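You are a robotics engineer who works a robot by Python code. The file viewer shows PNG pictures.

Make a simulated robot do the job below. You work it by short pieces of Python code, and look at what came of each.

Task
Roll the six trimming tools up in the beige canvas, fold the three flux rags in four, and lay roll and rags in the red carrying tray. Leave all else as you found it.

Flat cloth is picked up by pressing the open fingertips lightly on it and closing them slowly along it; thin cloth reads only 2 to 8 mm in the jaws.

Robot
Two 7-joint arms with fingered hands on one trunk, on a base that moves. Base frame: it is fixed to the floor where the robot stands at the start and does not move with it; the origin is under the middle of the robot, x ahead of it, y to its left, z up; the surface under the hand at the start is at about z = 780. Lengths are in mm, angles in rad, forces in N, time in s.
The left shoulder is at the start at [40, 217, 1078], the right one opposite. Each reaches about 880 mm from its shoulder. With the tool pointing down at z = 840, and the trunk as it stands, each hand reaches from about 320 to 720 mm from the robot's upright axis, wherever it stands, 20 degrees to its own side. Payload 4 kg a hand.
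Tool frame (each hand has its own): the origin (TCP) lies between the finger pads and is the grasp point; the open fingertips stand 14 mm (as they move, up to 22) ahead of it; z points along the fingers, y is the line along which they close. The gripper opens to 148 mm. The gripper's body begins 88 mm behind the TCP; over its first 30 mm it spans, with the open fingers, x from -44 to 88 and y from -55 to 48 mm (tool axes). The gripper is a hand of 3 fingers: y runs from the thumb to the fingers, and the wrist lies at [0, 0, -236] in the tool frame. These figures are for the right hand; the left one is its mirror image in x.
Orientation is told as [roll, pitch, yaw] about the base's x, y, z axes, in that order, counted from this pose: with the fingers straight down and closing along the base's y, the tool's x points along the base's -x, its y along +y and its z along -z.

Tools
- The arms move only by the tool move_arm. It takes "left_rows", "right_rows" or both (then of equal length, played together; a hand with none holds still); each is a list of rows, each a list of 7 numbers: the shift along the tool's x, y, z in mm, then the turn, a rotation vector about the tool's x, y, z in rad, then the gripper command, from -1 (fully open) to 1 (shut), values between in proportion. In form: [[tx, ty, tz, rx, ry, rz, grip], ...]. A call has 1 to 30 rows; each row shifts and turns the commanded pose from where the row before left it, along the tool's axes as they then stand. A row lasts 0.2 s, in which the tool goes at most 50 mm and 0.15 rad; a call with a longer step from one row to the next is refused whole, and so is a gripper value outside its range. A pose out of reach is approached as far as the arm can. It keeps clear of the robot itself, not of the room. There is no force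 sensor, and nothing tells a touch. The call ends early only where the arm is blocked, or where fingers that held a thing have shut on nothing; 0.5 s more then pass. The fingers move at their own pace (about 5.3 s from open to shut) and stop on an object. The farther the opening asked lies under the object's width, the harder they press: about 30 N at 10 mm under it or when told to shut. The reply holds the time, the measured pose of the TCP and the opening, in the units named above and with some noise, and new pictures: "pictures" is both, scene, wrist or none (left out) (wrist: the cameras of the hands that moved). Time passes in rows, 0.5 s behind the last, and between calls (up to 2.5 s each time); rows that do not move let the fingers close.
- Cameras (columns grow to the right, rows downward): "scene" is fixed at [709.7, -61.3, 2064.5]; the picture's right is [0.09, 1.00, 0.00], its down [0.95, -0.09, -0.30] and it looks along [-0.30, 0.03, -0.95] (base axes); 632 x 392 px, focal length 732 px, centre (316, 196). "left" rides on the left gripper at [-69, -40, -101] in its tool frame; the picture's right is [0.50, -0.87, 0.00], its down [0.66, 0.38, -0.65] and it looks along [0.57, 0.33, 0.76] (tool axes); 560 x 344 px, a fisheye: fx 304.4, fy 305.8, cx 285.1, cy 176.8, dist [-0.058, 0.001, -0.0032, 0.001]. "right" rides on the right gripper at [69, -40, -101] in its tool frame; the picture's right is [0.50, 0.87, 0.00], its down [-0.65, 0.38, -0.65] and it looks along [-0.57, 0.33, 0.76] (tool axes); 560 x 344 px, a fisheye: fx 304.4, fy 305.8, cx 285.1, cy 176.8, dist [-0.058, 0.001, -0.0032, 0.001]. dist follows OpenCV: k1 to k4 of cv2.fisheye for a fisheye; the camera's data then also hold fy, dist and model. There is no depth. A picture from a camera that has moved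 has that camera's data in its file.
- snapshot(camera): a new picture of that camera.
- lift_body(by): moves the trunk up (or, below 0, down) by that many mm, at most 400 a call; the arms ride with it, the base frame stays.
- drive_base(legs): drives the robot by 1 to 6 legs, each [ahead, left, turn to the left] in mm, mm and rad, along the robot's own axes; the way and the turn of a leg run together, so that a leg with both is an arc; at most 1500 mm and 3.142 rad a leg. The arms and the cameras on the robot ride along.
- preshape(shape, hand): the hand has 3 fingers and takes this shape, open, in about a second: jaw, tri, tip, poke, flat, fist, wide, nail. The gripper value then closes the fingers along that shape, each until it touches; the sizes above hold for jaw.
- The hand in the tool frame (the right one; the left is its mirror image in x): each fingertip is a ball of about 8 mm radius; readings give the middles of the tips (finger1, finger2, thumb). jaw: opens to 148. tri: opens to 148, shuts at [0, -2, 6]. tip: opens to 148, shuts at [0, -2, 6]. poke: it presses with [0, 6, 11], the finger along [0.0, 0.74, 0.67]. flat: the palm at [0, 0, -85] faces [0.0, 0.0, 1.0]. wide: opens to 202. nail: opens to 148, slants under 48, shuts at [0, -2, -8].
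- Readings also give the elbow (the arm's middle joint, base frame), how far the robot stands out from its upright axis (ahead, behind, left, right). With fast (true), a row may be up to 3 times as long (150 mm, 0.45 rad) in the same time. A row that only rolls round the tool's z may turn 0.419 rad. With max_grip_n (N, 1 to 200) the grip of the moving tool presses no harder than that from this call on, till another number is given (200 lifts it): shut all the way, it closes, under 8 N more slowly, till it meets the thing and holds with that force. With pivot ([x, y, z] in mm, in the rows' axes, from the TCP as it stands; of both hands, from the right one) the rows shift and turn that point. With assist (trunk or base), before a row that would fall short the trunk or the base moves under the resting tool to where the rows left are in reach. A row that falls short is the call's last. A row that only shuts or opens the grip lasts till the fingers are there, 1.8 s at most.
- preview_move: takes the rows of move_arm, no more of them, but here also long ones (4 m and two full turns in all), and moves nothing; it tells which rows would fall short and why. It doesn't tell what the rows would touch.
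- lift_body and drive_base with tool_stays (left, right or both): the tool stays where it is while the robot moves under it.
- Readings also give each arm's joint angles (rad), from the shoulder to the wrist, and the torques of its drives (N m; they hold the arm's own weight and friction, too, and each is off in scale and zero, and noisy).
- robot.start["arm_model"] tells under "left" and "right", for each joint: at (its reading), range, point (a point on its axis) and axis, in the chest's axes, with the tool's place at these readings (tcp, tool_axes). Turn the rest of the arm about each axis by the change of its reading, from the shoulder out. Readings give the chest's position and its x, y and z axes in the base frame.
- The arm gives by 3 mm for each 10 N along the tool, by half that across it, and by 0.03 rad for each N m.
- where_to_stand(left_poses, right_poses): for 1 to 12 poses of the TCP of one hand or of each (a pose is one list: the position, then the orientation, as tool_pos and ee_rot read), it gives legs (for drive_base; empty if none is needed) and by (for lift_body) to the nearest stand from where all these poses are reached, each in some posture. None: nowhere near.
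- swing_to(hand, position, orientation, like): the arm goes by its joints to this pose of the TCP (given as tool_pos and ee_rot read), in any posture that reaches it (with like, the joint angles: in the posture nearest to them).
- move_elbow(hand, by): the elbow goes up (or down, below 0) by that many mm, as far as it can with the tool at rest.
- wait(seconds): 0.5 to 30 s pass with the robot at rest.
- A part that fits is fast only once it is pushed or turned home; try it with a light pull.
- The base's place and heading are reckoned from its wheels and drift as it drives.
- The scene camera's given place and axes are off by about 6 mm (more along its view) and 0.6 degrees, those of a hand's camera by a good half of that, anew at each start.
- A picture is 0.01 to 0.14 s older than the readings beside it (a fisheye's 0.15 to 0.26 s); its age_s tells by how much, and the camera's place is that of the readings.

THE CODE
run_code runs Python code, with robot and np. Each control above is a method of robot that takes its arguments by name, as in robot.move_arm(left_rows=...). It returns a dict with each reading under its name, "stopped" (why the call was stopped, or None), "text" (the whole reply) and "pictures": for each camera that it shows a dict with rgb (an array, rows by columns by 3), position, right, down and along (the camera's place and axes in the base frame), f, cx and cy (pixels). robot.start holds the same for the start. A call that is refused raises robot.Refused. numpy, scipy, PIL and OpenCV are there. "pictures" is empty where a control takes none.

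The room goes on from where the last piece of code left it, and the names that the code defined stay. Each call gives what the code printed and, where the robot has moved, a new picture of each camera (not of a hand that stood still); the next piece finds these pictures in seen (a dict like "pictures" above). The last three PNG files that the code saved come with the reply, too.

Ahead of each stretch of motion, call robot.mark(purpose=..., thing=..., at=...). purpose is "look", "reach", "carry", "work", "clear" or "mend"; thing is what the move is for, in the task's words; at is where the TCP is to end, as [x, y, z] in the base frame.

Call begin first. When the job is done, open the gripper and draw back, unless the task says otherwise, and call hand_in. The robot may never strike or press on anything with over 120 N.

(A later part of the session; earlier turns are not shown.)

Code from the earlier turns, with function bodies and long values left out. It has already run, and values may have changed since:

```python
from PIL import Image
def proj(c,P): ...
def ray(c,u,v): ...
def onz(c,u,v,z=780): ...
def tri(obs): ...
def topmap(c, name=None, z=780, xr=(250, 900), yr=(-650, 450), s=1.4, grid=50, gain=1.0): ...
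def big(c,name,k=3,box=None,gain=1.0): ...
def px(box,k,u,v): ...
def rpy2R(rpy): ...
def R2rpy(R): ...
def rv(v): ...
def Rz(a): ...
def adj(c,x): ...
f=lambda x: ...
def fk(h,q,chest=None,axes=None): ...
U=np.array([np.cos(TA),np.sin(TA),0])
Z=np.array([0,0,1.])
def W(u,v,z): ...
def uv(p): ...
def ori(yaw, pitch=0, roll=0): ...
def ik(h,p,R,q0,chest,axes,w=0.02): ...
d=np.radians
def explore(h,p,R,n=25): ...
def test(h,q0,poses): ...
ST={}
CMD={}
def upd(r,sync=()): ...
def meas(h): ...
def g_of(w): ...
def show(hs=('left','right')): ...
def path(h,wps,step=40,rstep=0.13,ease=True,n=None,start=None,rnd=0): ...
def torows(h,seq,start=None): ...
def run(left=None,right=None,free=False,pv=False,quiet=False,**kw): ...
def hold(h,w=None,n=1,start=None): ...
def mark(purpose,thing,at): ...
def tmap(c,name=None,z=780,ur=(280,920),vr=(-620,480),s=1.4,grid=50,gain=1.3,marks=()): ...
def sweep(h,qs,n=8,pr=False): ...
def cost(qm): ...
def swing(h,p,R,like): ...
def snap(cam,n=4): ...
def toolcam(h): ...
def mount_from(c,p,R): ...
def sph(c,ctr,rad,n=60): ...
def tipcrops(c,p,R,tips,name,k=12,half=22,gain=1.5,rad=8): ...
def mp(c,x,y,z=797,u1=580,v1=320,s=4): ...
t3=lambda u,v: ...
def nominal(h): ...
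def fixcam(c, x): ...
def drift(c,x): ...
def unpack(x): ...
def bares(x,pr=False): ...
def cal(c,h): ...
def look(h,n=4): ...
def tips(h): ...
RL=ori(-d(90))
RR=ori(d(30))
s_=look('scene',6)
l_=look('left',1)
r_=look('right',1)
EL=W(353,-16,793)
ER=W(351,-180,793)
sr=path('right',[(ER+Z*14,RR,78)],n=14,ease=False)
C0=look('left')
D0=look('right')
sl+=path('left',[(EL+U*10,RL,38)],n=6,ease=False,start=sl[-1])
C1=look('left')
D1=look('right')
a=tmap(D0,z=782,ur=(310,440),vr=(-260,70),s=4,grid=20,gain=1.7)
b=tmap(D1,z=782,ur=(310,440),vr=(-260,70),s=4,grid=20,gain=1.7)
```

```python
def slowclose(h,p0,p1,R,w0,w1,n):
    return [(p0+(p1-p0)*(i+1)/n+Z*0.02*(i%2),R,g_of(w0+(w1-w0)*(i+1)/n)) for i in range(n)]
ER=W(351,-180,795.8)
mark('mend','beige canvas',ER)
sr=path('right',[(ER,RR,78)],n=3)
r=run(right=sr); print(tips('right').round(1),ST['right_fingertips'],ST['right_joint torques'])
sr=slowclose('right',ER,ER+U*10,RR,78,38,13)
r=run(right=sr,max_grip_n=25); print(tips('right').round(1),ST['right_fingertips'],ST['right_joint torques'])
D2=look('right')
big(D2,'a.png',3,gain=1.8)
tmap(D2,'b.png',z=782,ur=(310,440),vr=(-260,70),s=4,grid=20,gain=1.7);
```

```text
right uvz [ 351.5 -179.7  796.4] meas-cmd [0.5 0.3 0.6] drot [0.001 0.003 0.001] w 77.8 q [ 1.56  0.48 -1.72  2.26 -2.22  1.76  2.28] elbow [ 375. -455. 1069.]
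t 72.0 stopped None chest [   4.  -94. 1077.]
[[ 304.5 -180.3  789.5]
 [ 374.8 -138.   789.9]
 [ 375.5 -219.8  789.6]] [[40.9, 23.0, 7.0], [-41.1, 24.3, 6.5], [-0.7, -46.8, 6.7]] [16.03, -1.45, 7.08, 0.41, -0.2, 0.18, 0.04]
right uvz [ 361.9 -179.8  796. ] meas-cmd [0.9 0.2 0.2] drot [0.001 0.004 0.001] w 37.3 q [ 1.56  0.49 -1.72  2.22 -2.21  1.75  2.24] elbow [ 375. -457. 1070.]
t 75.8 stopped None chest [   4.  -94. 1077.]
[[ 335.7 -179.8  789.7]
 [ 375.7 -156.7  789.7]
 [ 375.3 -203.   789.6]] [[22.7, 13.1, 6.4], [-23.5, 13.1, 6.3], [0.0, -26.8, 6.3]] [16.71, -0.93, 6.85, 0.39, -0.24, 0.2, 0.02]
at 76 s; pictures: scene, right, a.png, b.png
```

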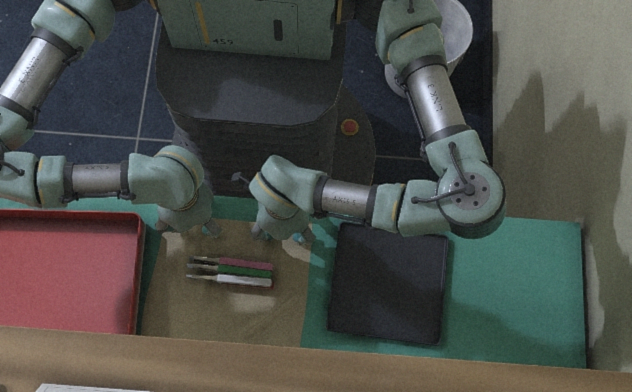

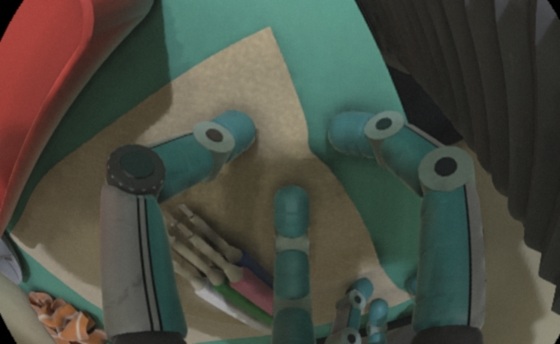

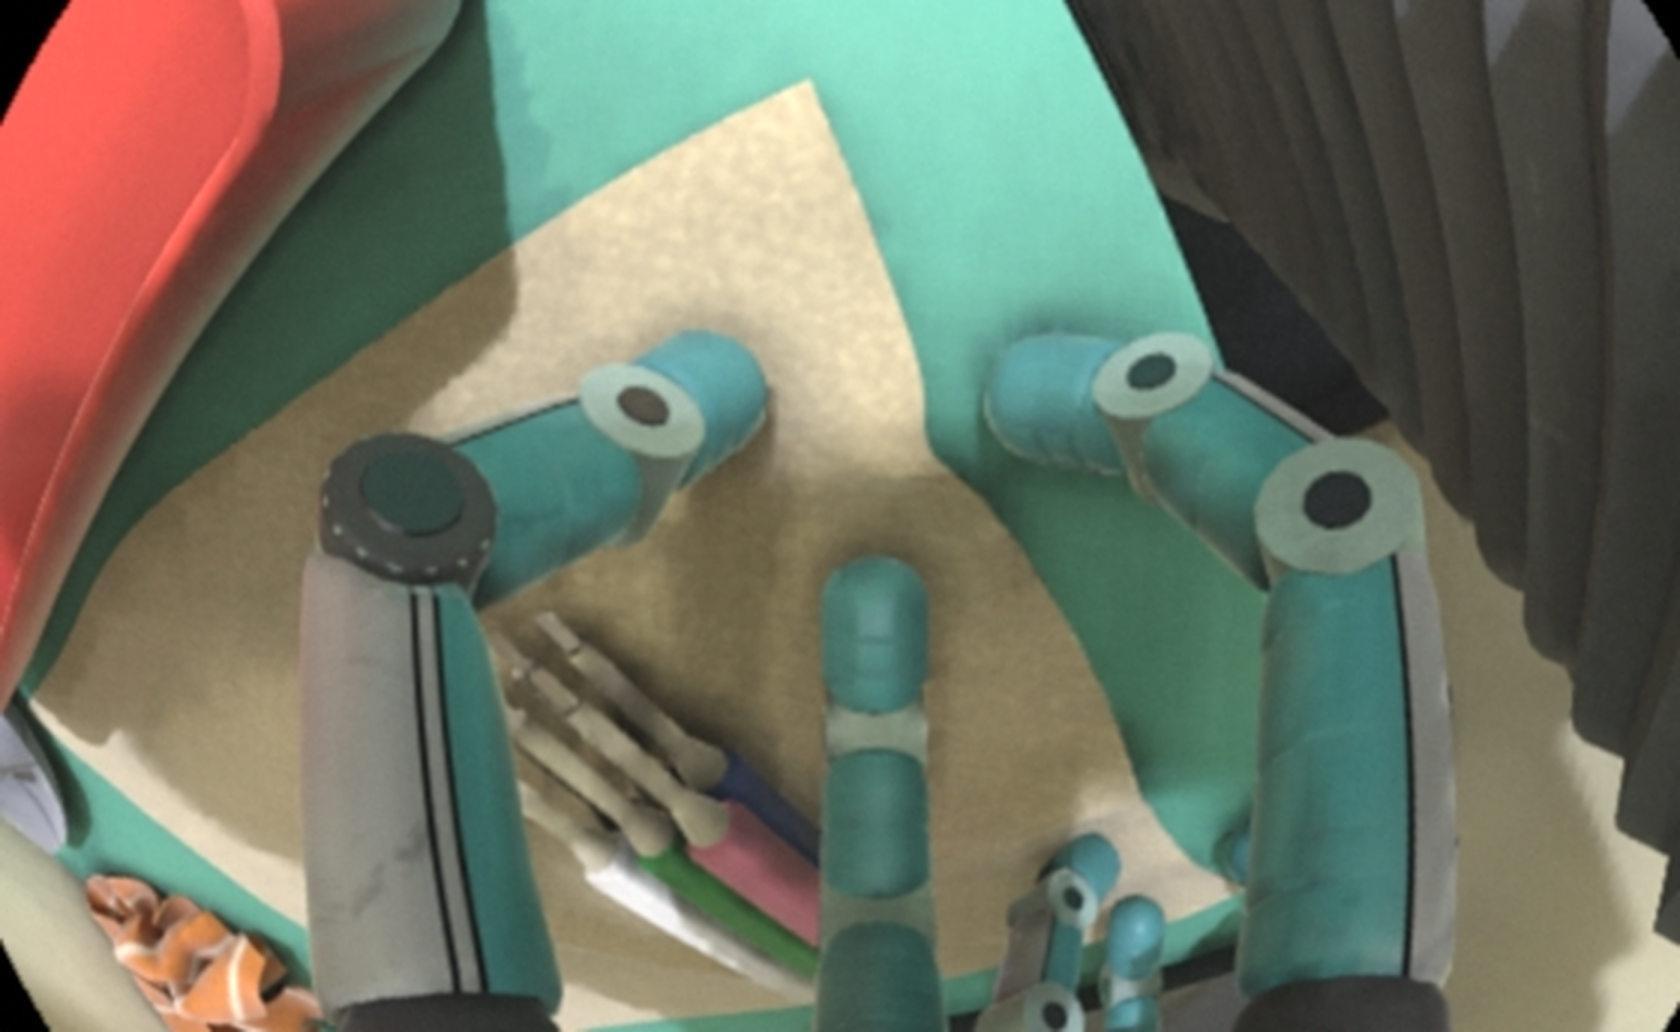

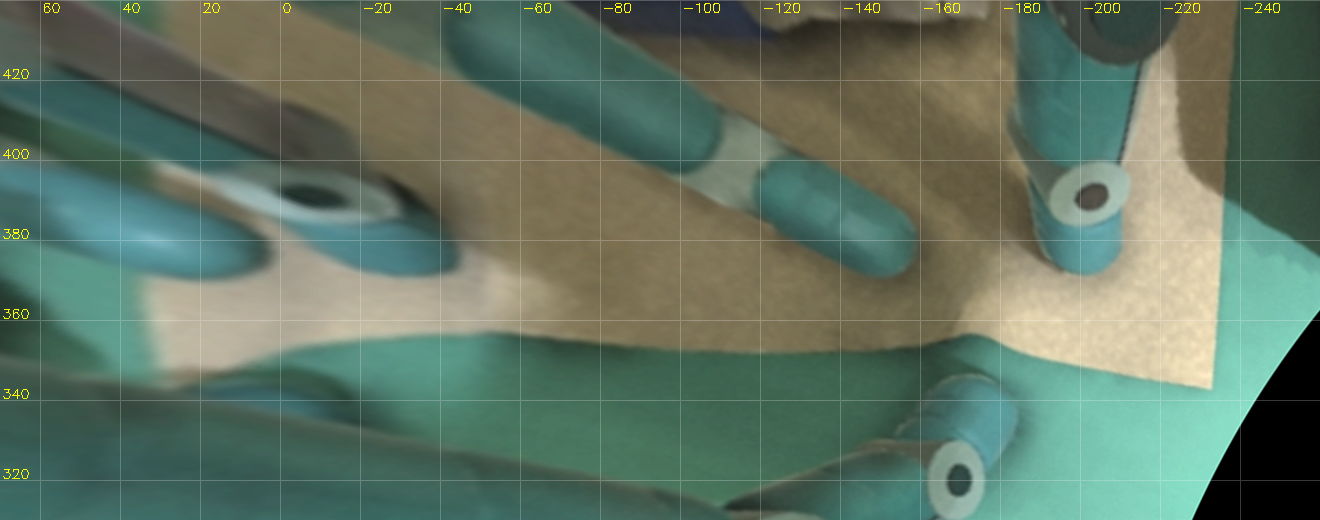

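```python
pL=CMD['left'][0].copy(); pR=CMD['right'][0].copy(); pR[2]=794.5
mark('mend','beige canvas',pR+U*12)
sr=path('right',[(pR,RR)],n=2,ease=False); sl=hold('left',None,2)
sr+=path('right',[(pR+U*12,RR)],n=6,ease=False,start=sr[-1]); sl+=path('left',[(pL+U*12,RL)],n=6,ease=False)
r=run(left=sl,right=sr); print(tips('left').round(1),tips('right').round(1),ST['left_joint torques'],ST['right_joint torques'])
C3=look('left'); D3=look('right')
big(D3,'a.png',2,gain=1.8); big(C3,'b.png',2,gain=1.6)
a=tmap(C3,z=782,ur=(310,440),vr=(-260,70),s=4,grid=20,gain=1.7); b=tmap(D3,z=782,ur=(310,440),vr=(-260,70),s=4,grid=20,gain=1.7)
Image.fromarray(np.vstack([a,b])).save('c.png')
```

```text
left uvz [374.1 -16.7 795.6] meas-cmd [-0.9 -0.7  2.6] drot [-0.003  0.002 -0.   ] w 39.1 q [ 1.67  0.45 -1.86  2.17  1.97 -1.57  2.18] elbow [ 382.  254. 1104.]
right uvz [ 373.1 -179.6  795.6] meas-cmd [0.1 0.4 1.1] drot [0.001 0.004 0.001] w 38.0 q [ 1.56  0.49 -1.72  2.18 -2.2   1.74  2.2 ] elbow [ 375. -457. 1070.]
t 78.1 stopped None chest [   3.  -94. 1077.]
[[387.1 -39.6 789.5]
 [389.6   6.3 789.1]
 [347.6 -16.4 791.4]] [[ 345.2 -179.   790.1]
 [ 384.8 -157.3  789.2]
 [ 386.6 -202.8  789.2]] [14.75, 1.18, 6.21, -0.16, -0.18, -0.12, -0.04] [16.65, -0.6, 6.58, -0.69, -0.73, 0.04, 0.01]
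at 78 s; pictures: scene, right, left, a.png, b.png, c.png
```

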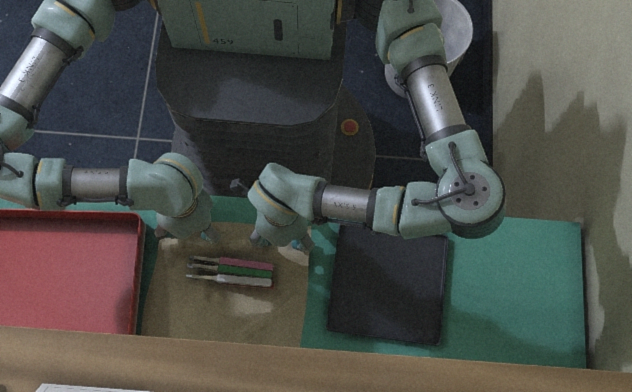

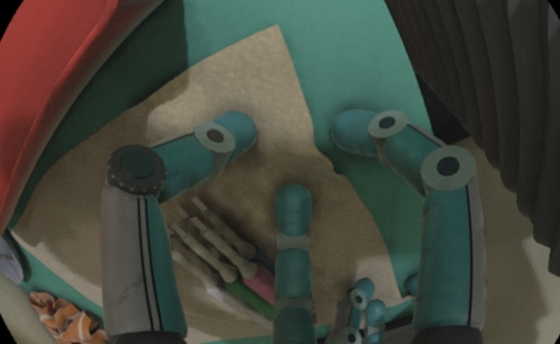

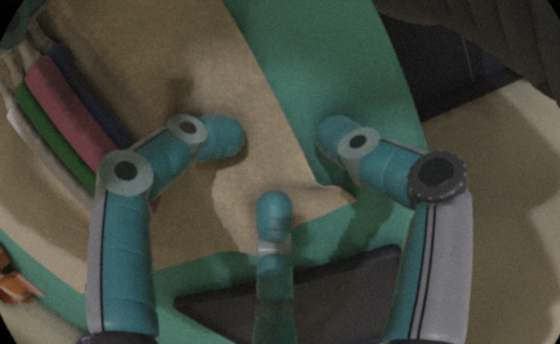

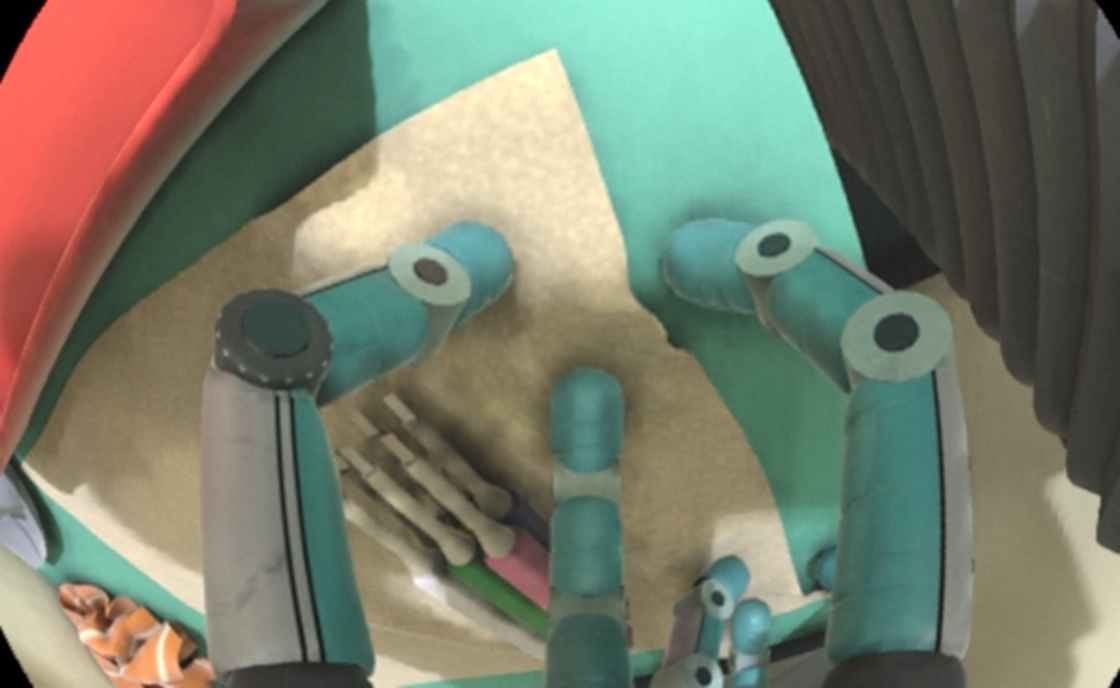

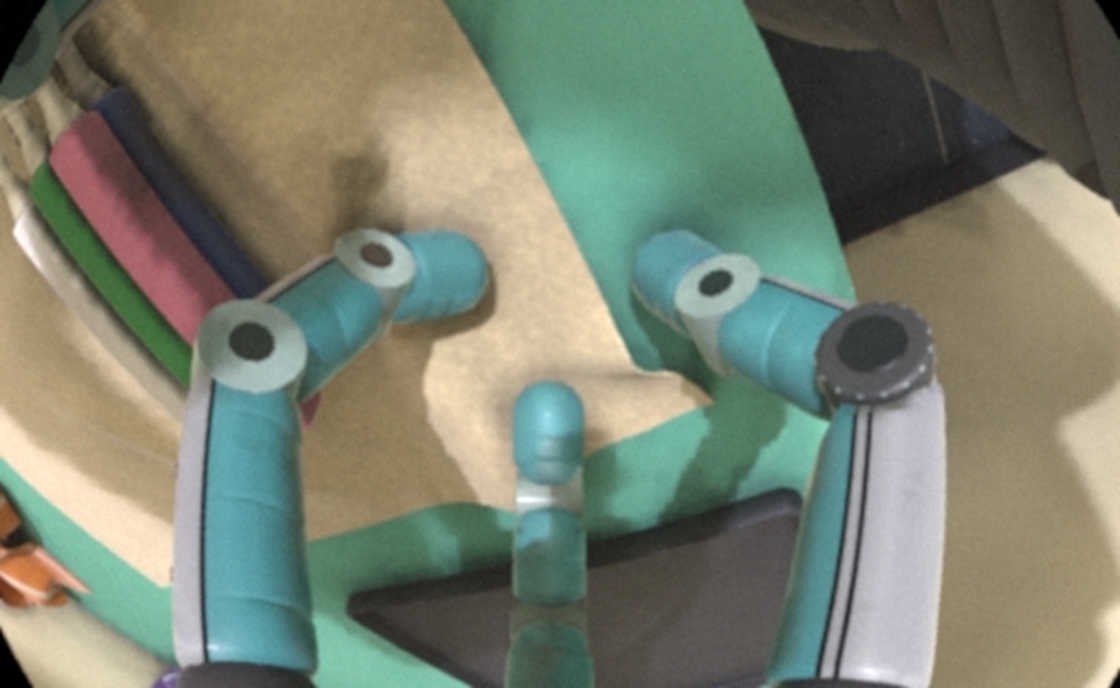

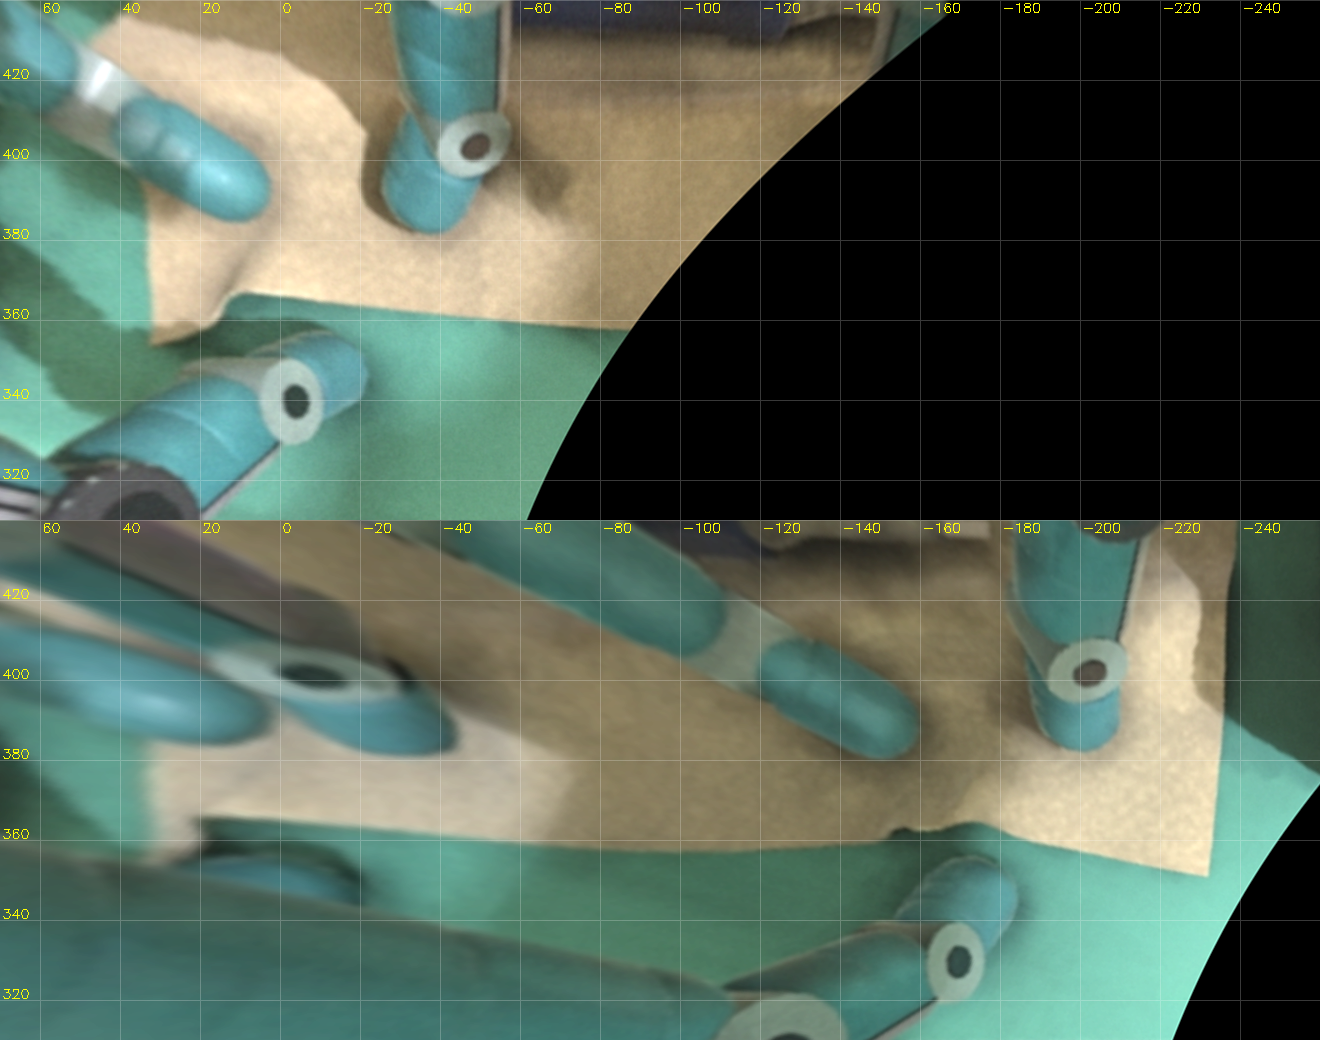

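```python
EL=W(396,-16,794); ER=W(393,-180,794.2)
mark('mend','beige canvas',EL)
sl=path('left',[(CMD['left'][0]+Z*12,RL),(EL+Z*11,RL),(EL,RL)],n=7,ease=False); sr=path('right',[(CMD['right'][0]+Z*11,RR),(ER+Z*11,RR),(ER,RR)],n=7,ease=False)
r=run(left=sl,right=sr); print(tips('left').round(1),tips('right').round(1))
C3=look('left'); D3=look('right')
big(D3,'a.png',2,gain=1.8); big(C3,'b.png',2,gain=1.6)
a=tmap(C3,z=782,ur=(310,440),vr=(-260,70),s=4,grid=20,gain=1.7,marks=[(t[0],t[1],3) for t in tips('left')]); b=tmap(D3,z=782,ur=(310,440),vr=(-260,70),s=4,grid=20,gain=1.7,marks=[(t[0],t[1],3) for t in tips('right')])
Image.fromarray(np.vstack([a,b])).save('c.png')
```

```text
left uvz [396.2 -15.6 795.6] meas-cmd [0.2 0.4 1.6] drot [-0.002  0.    -0.   ] w 40.0 q [ 1.65  0.45 -1.84  2.1   1.98 -1.59  2.11] elbow [ 382.  256. 1101.]
right uvz [ 393.8 -179.7  795.6] meas-cmd [0.8 0.3 1.4] drot [ 0.001  0.003 -0.001] w 38.2 q [ 1.56  0.49 -1.73  2.11 -2.19  1.73  2.14] elbow [ 376. -456. 1074.]
t 80.1 stopped None chest [   4.  -93. 1082.]
[[409.4 -39.8 790.3]
 [410.    8.2 789.4]
 [369.7 -15.3 791.3]] [[ 367.1 -179.8  789.9]
 [ 406.9 -155.9  789.5]
 [ 407.2 -202.9  789.2]]
at 80 s; pictures: scene, right, left, a.png, b.png, c.png
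```

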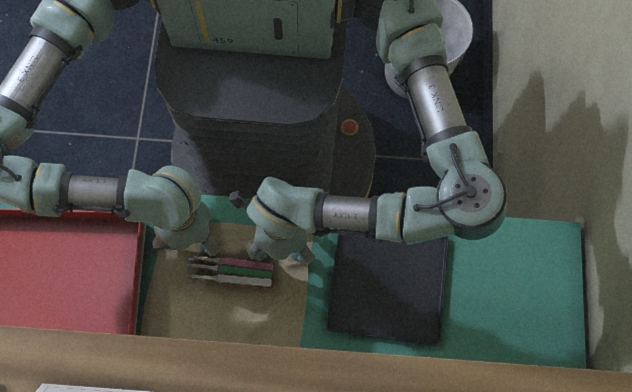

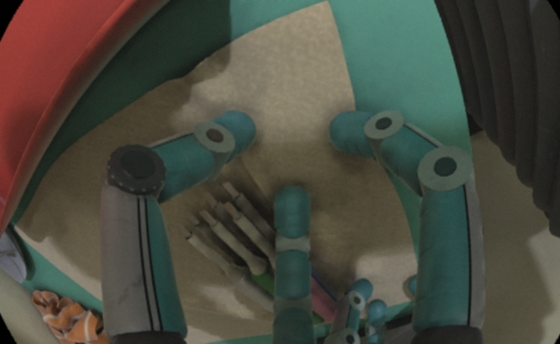

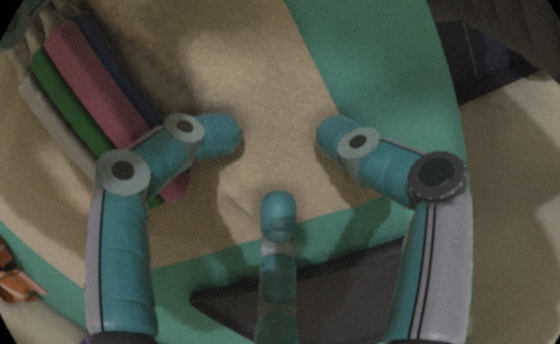

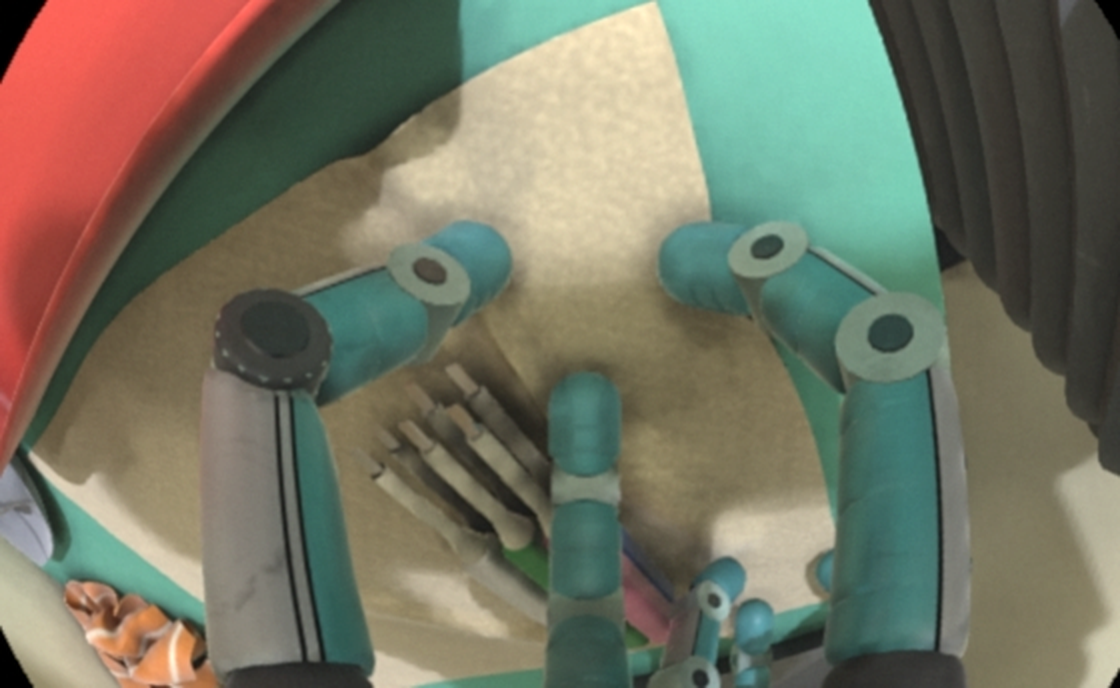

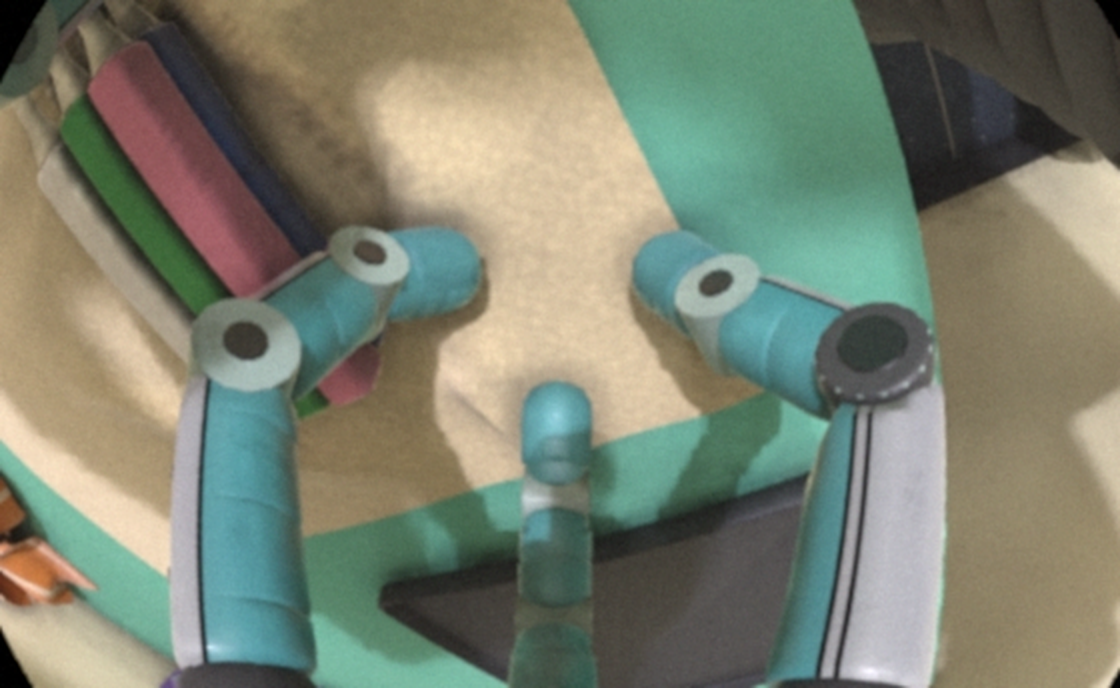

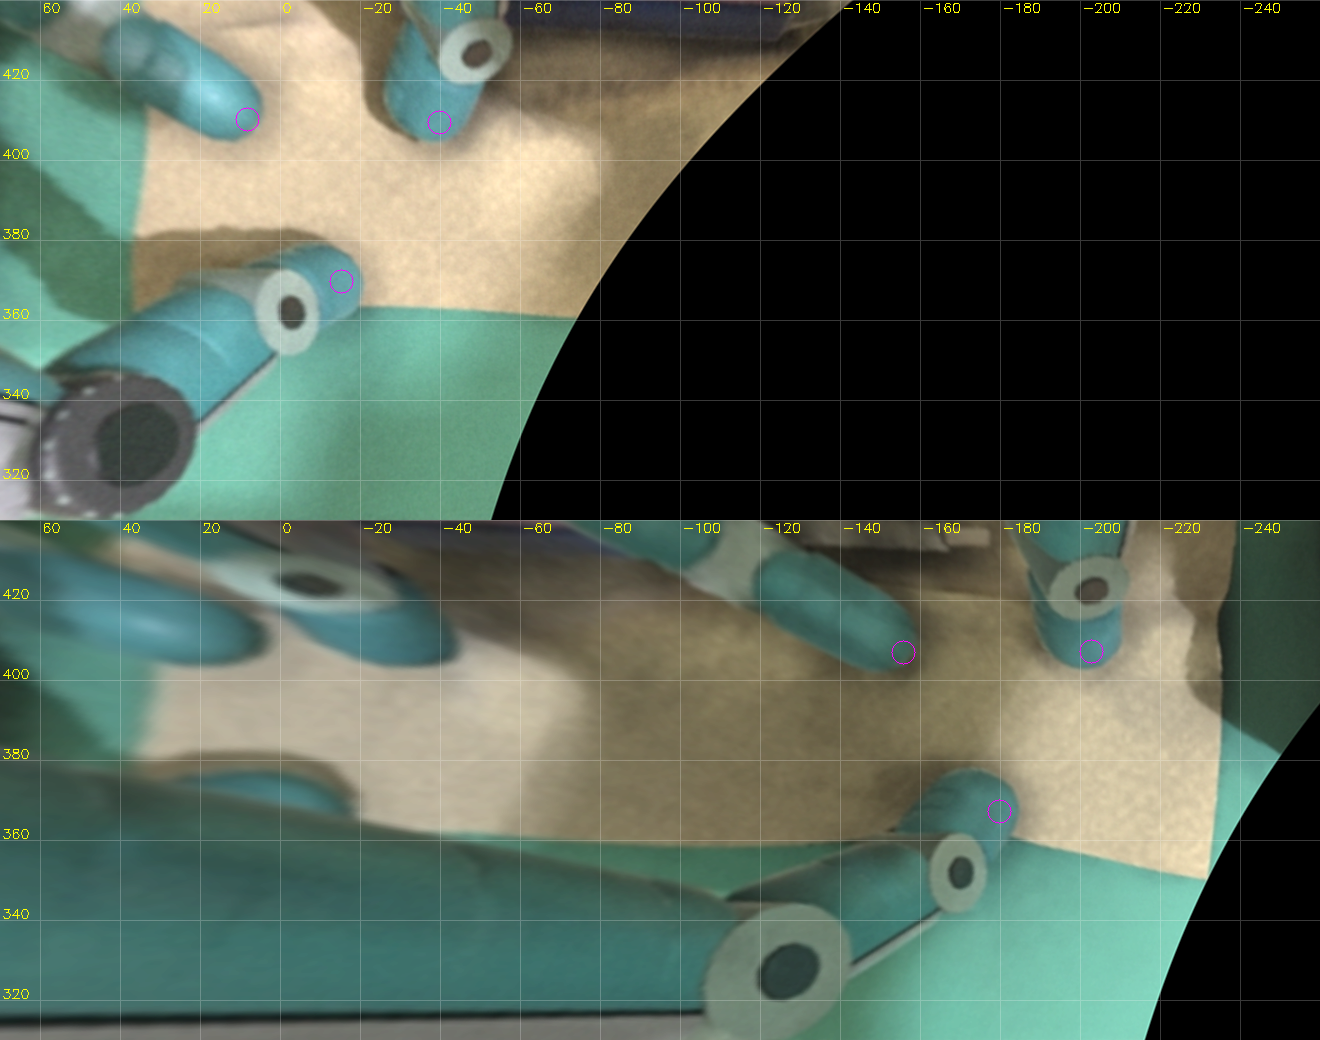

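```python
sl=slowclose('left',EL,EL+U*6-Z*0.3,RL,39,15,8); sr=slowclose('right',ER,ER+U*6-Z*0.3,RR,39,15,8)
r=run(left=sl,right=sr,max_grip_n=25); print(tips('left').round(1),tips('right').round(1))
C3=look('left'); D3=look('right')
big(D3,'a.png',3,gain=1.8); big(C3,'b.png',3,gain=1.6)
a=tmap(C3,z=782,ur=(310,440),vr=(-260,70),s=4,grid=20,gain=1.7,marks=[(t[0],t[1],3) for t in tips('left')]); b=tmap(D3,z=782,ur=(310,440),vr=(-260,70),s=4,grid=20,gain=1.7,marks=[(t[0],t[1],3) for t in tips('right')])
Image.fromarray(np.vstack([a,b])).save('c.png')
```

```text
left uvz [401.9 -16.  795. ] meas-cmd [-0.1  0.   1.3] drot [-0.002  0.    -0.   ] w 14.0 q [ 1.65  0.45 -1.84  2.08  1.98 -1.59  2.1 ] elbow [ 382.  255. 1101.]
right uvz [ 399.8 -180.3  794.2] meas-cmd [ 0.8 -0.3  0.3] drot [ 0.001  0.003 -0.001] w 16.2 q [ 1.56  0.48 -1.73  2.09 -2.19  1.72  2.12] elbow [ 375. -455. 1073.]
t 83.6 stopped None chest [   5.  -94. 1082.]
[[408.6 -27.1 790.4]
 [408.2  -3.7 790.3]
 [387.9 -16.  790.9]] [[ 388.5 -180.2  789.9]
 [ 405.7 -169.   790.8]
 [ 406.2 -193.   790.9]]
at 84 s; pictures: scene, right, left, a.png, b.png, c.png
```

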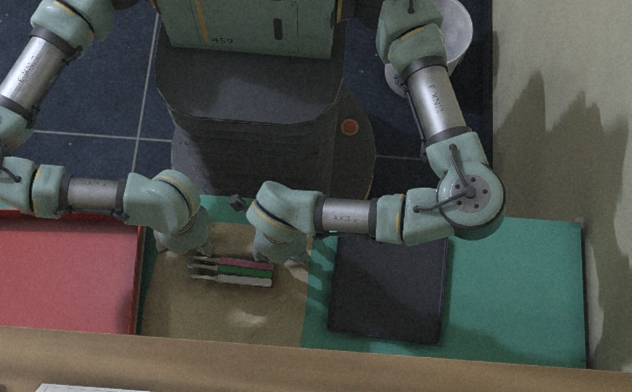

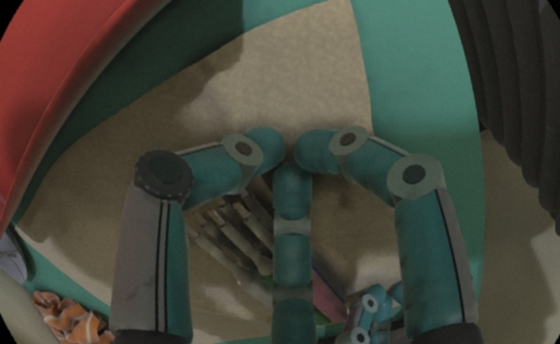

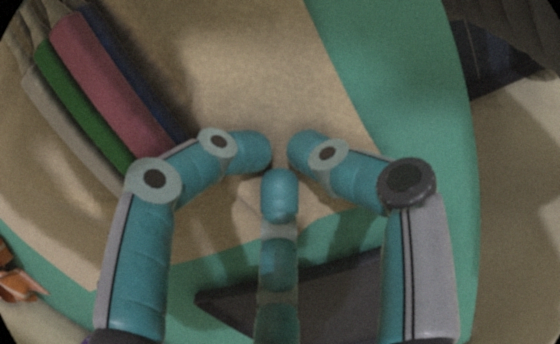

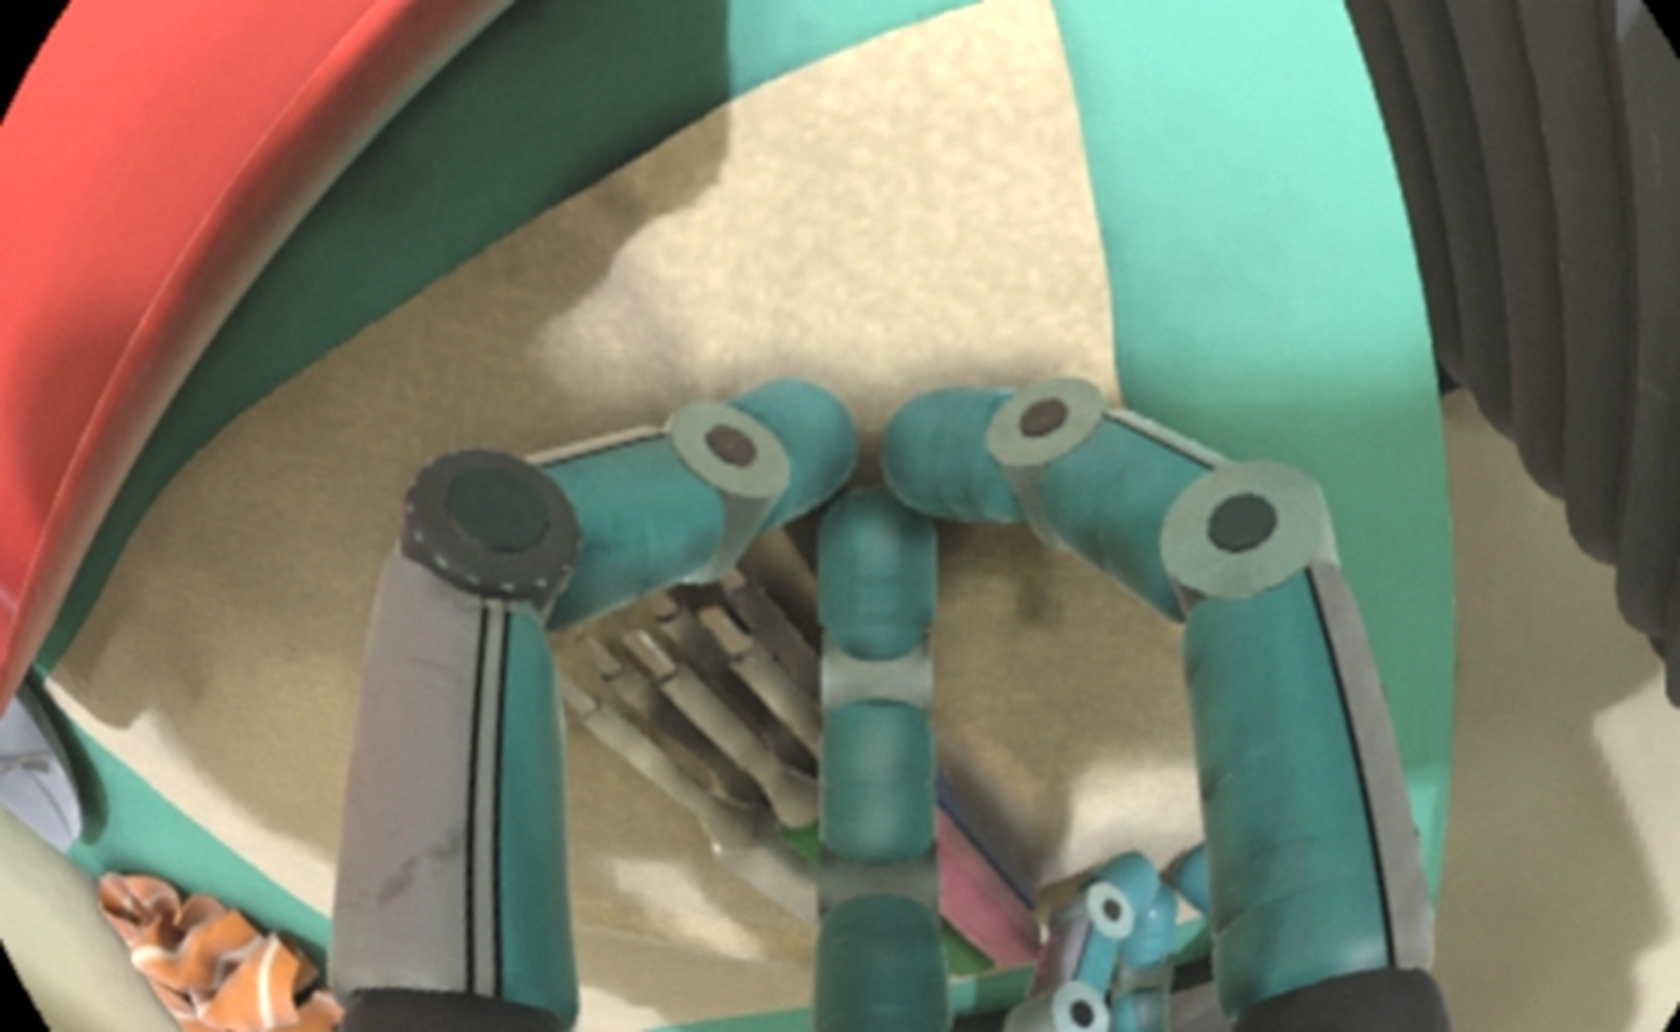

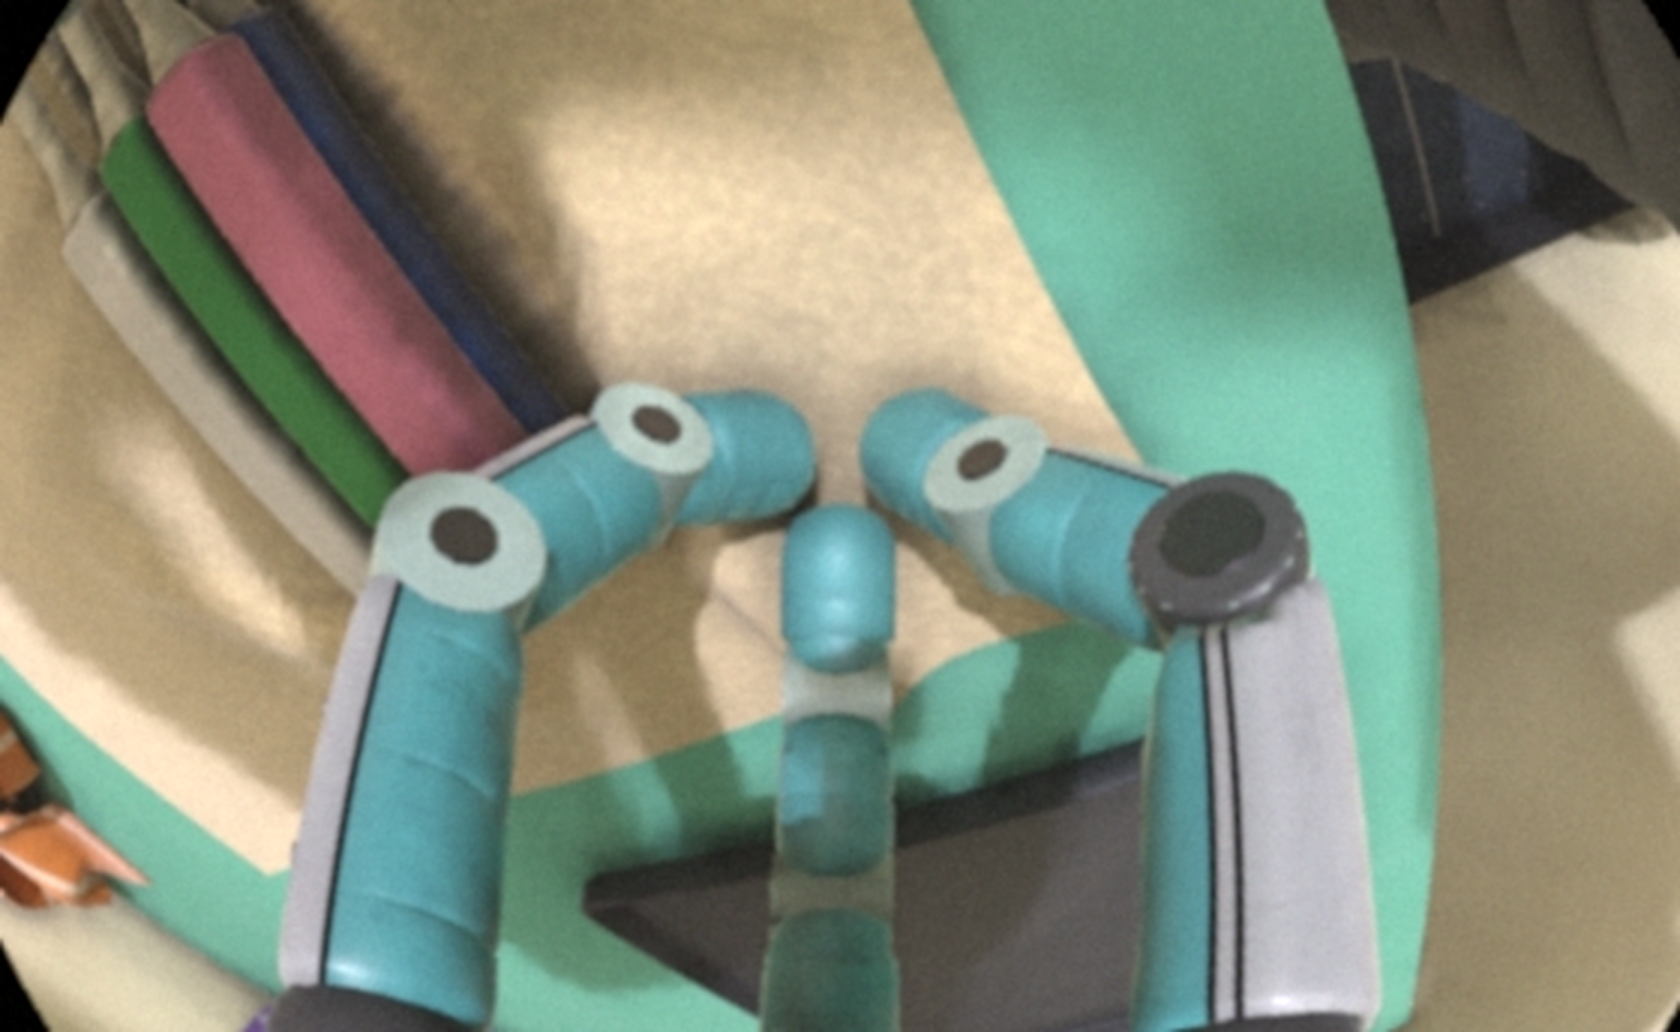

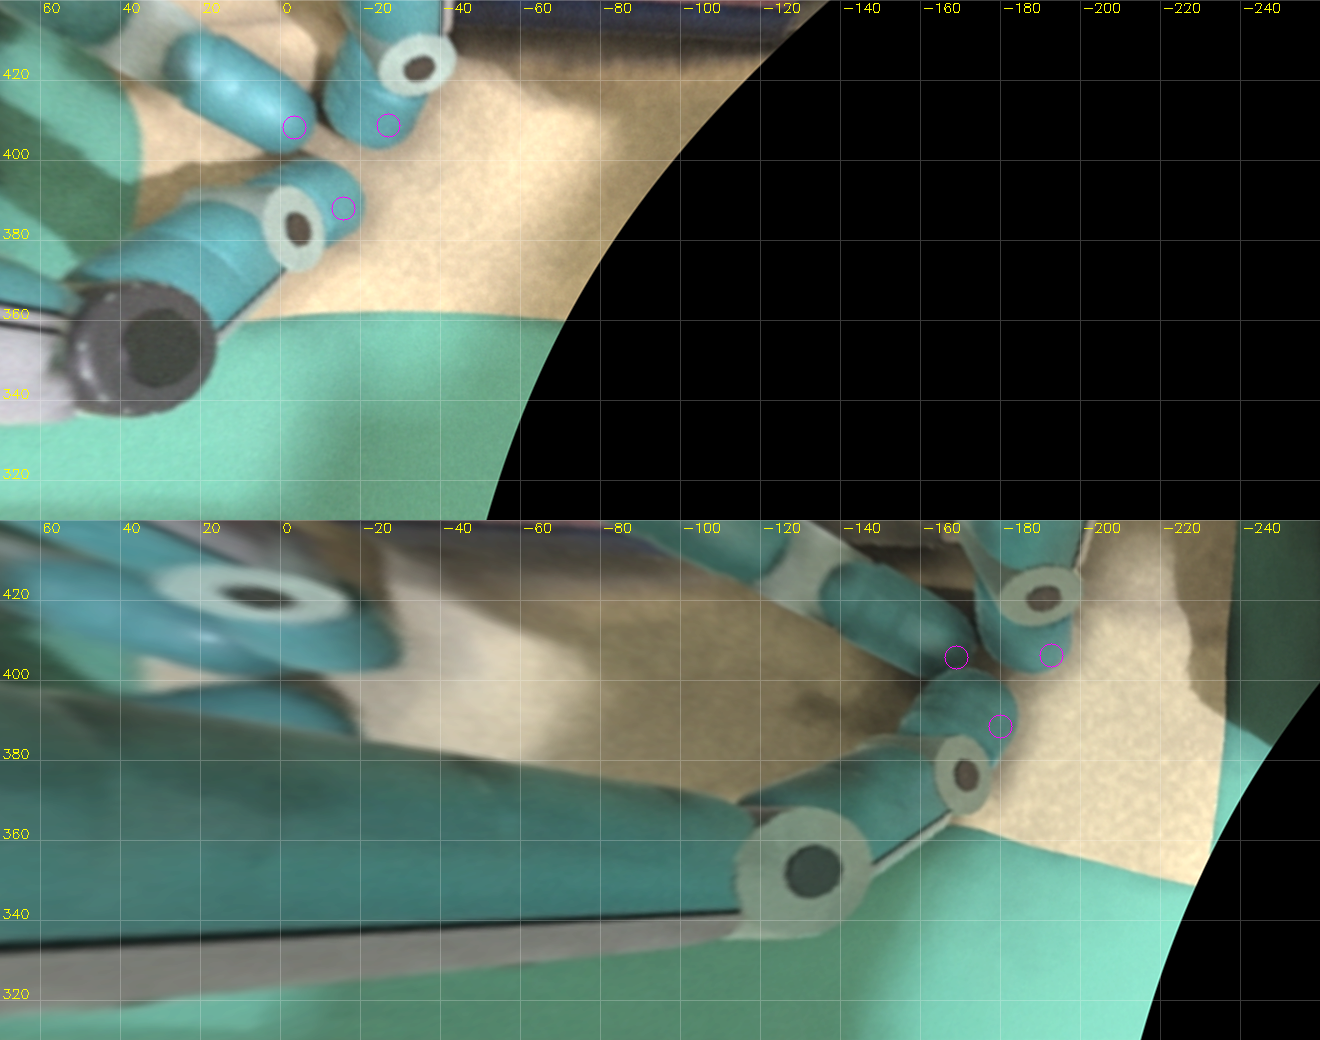

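```python
RL=ori(-d(90),d(1.5)); RR=ori(d(30),d(1))
EL=W(400,-12,792.8); ER=W(398,-183,792.8)
mark('mend','beige canvas',EL)
sl=path('left',[(EL+Z*9,RL,52)],n=2,ease=False); sr=path('right',[(ER+Z*9,RR,52)],n=2,ease=False)
sl+=path('left',[(EL+Z*7,RL,52)],n=6,ease=False,start=sl[-1]); sr+=path('right',[(ER+Z*7,RR,52)],n=6,ease=False,start=sr[-1])
sl+=path('left',[(EL,RL,52)],n=2,ease=False,start=sl[-1]); sr+=path('right',[(ER,RR,52)],n=2,ease=False,start=sr[-1])
r=run(left=sl,right=sr); print(tips('left').round(1),tips('right').round(1))
C3=look('left'); D3=look('right')
sl=slowclose('left',EL,EL+U*6-Z*0.7,RL,52,27,8); sr=slowclose('right',ER,ER+U*6-Z*0.7,RR,52,27,8)
r=run(left=sl,right=sr,max_grip_n=30); print(tips('left').round(1),tips('right').round(1))
C4=look('left'); D4=look('right')
big(D4,'a.png',3,gain=1.8); big(C4,'b.png',3,gain=1.6)
Image.fromarray(np.vstack([tmap(c,z=782,ur=(330,440),vr=(-260,70),s=3.5,grid=20,gain=1.7) for c in (C3,C4,D3,D4)])).save('c.png')
```

```text
left uvz [400.  -12.4 795.7] meas-cmd [ 0.  -0.4  2.9] drot [ 0.001  0.003 -0.002] w 53.3 q [ 1.65  0.46 -1.85  2.1   1.96 -1.58  2.12] elbow [ 380.  258. 1102.]
right uvz [ 398.8 -183.4  795.5] meas-cmd [ 0.8 -0.4  2.7] drot [0.001 0.002 0.001] w 52.2 q [ 1.56  0.5  -1.73  2.11 -2.21  1.72  2.14] elbow [ 373. -460. 1074.]
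t 86.0 stopped None chest [   4.  -94. 1082.]
[[418.1 -42.8 790.5]
 [417.5  18.1 790.5]
 [366.9 -12.8 789.3]] [[ 365.5 -182.7  789.3]
 [ 415.5 -154.1  789.5]
 [ 416.3 -212.9  789.8]]
STOPPED stopped in row 2 (left hand): the held thing left the tool; the commanded pose is now the measured one clock: 87.7
left_tool_pos: [395.7, -76.7, 796.4]
left_ee_rot: [0.026, 0.0, -1.735]
left_grip_width: 47.0
left_shape: jaw
left_fingertips: [[-27.0, 16.1, 6.1], [25.6, 14.2, 6.4], [-0.3, -32.7, 6.4]]
left_joint angles: [1.655, 0.463, -1.847, 2.101, 1.953, -1.587, 2.115]
left_joint torques: [14.44, -0.17, 5.99, -0.05, 0.46, 0.29, 0.0]
left_elbow: [417.0, 194.0, 1103.0]
right_tool_pos: [364.9, -245.6, 794.0]
right_ee_rot: [-0.007, -0.014, 0.363]
right_grip_width: 34.9
right_shape: jaw
right_fingertips: [[19.0, 10.8, 3.2], [-18.0, 9.9, 4.3], [0.0, -23.3, 4.1]]
right_joint angles: [1.559, 0.496, -1.
left uvz [402.9 -11.9 796.4] meas-cmd [-3.1  0.1  4.3] drot [ 0.     0.    -0.002] w 47.0 q [ 1.66  0.46 -1.85  2.1   1.95 -1.59  2.12] elbow [ 380.  259. 1103.]
right uvz [ 399.7 -183.5  794. ] meas-cmd [-4.3 -0.5  1.9] drot [0.001 0.002 0.001] w 34.9 q [ 1.56  0.5  -1.73  2.11 -2.21  1.72  2.14] elbow [ 374. -460. 1073.]
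t 87.7 stopped stopped in row 2 (left hand): the held thing left the tool; the commanded pose is now the measured one chest [   5.  -94. 1082.]
[[419.1 -38.9 790.7]
 [417.3  13.7 790.4]
 [370.4 -12.1 789.2]] [[ 377.9 -183.7  790.5]
 [ 410.4 -165.9  789.9]
 [ 411.5 -203.7  790.1]]
at 88 s; pictures: scene, right, left, a.png, b.png, c.png
```

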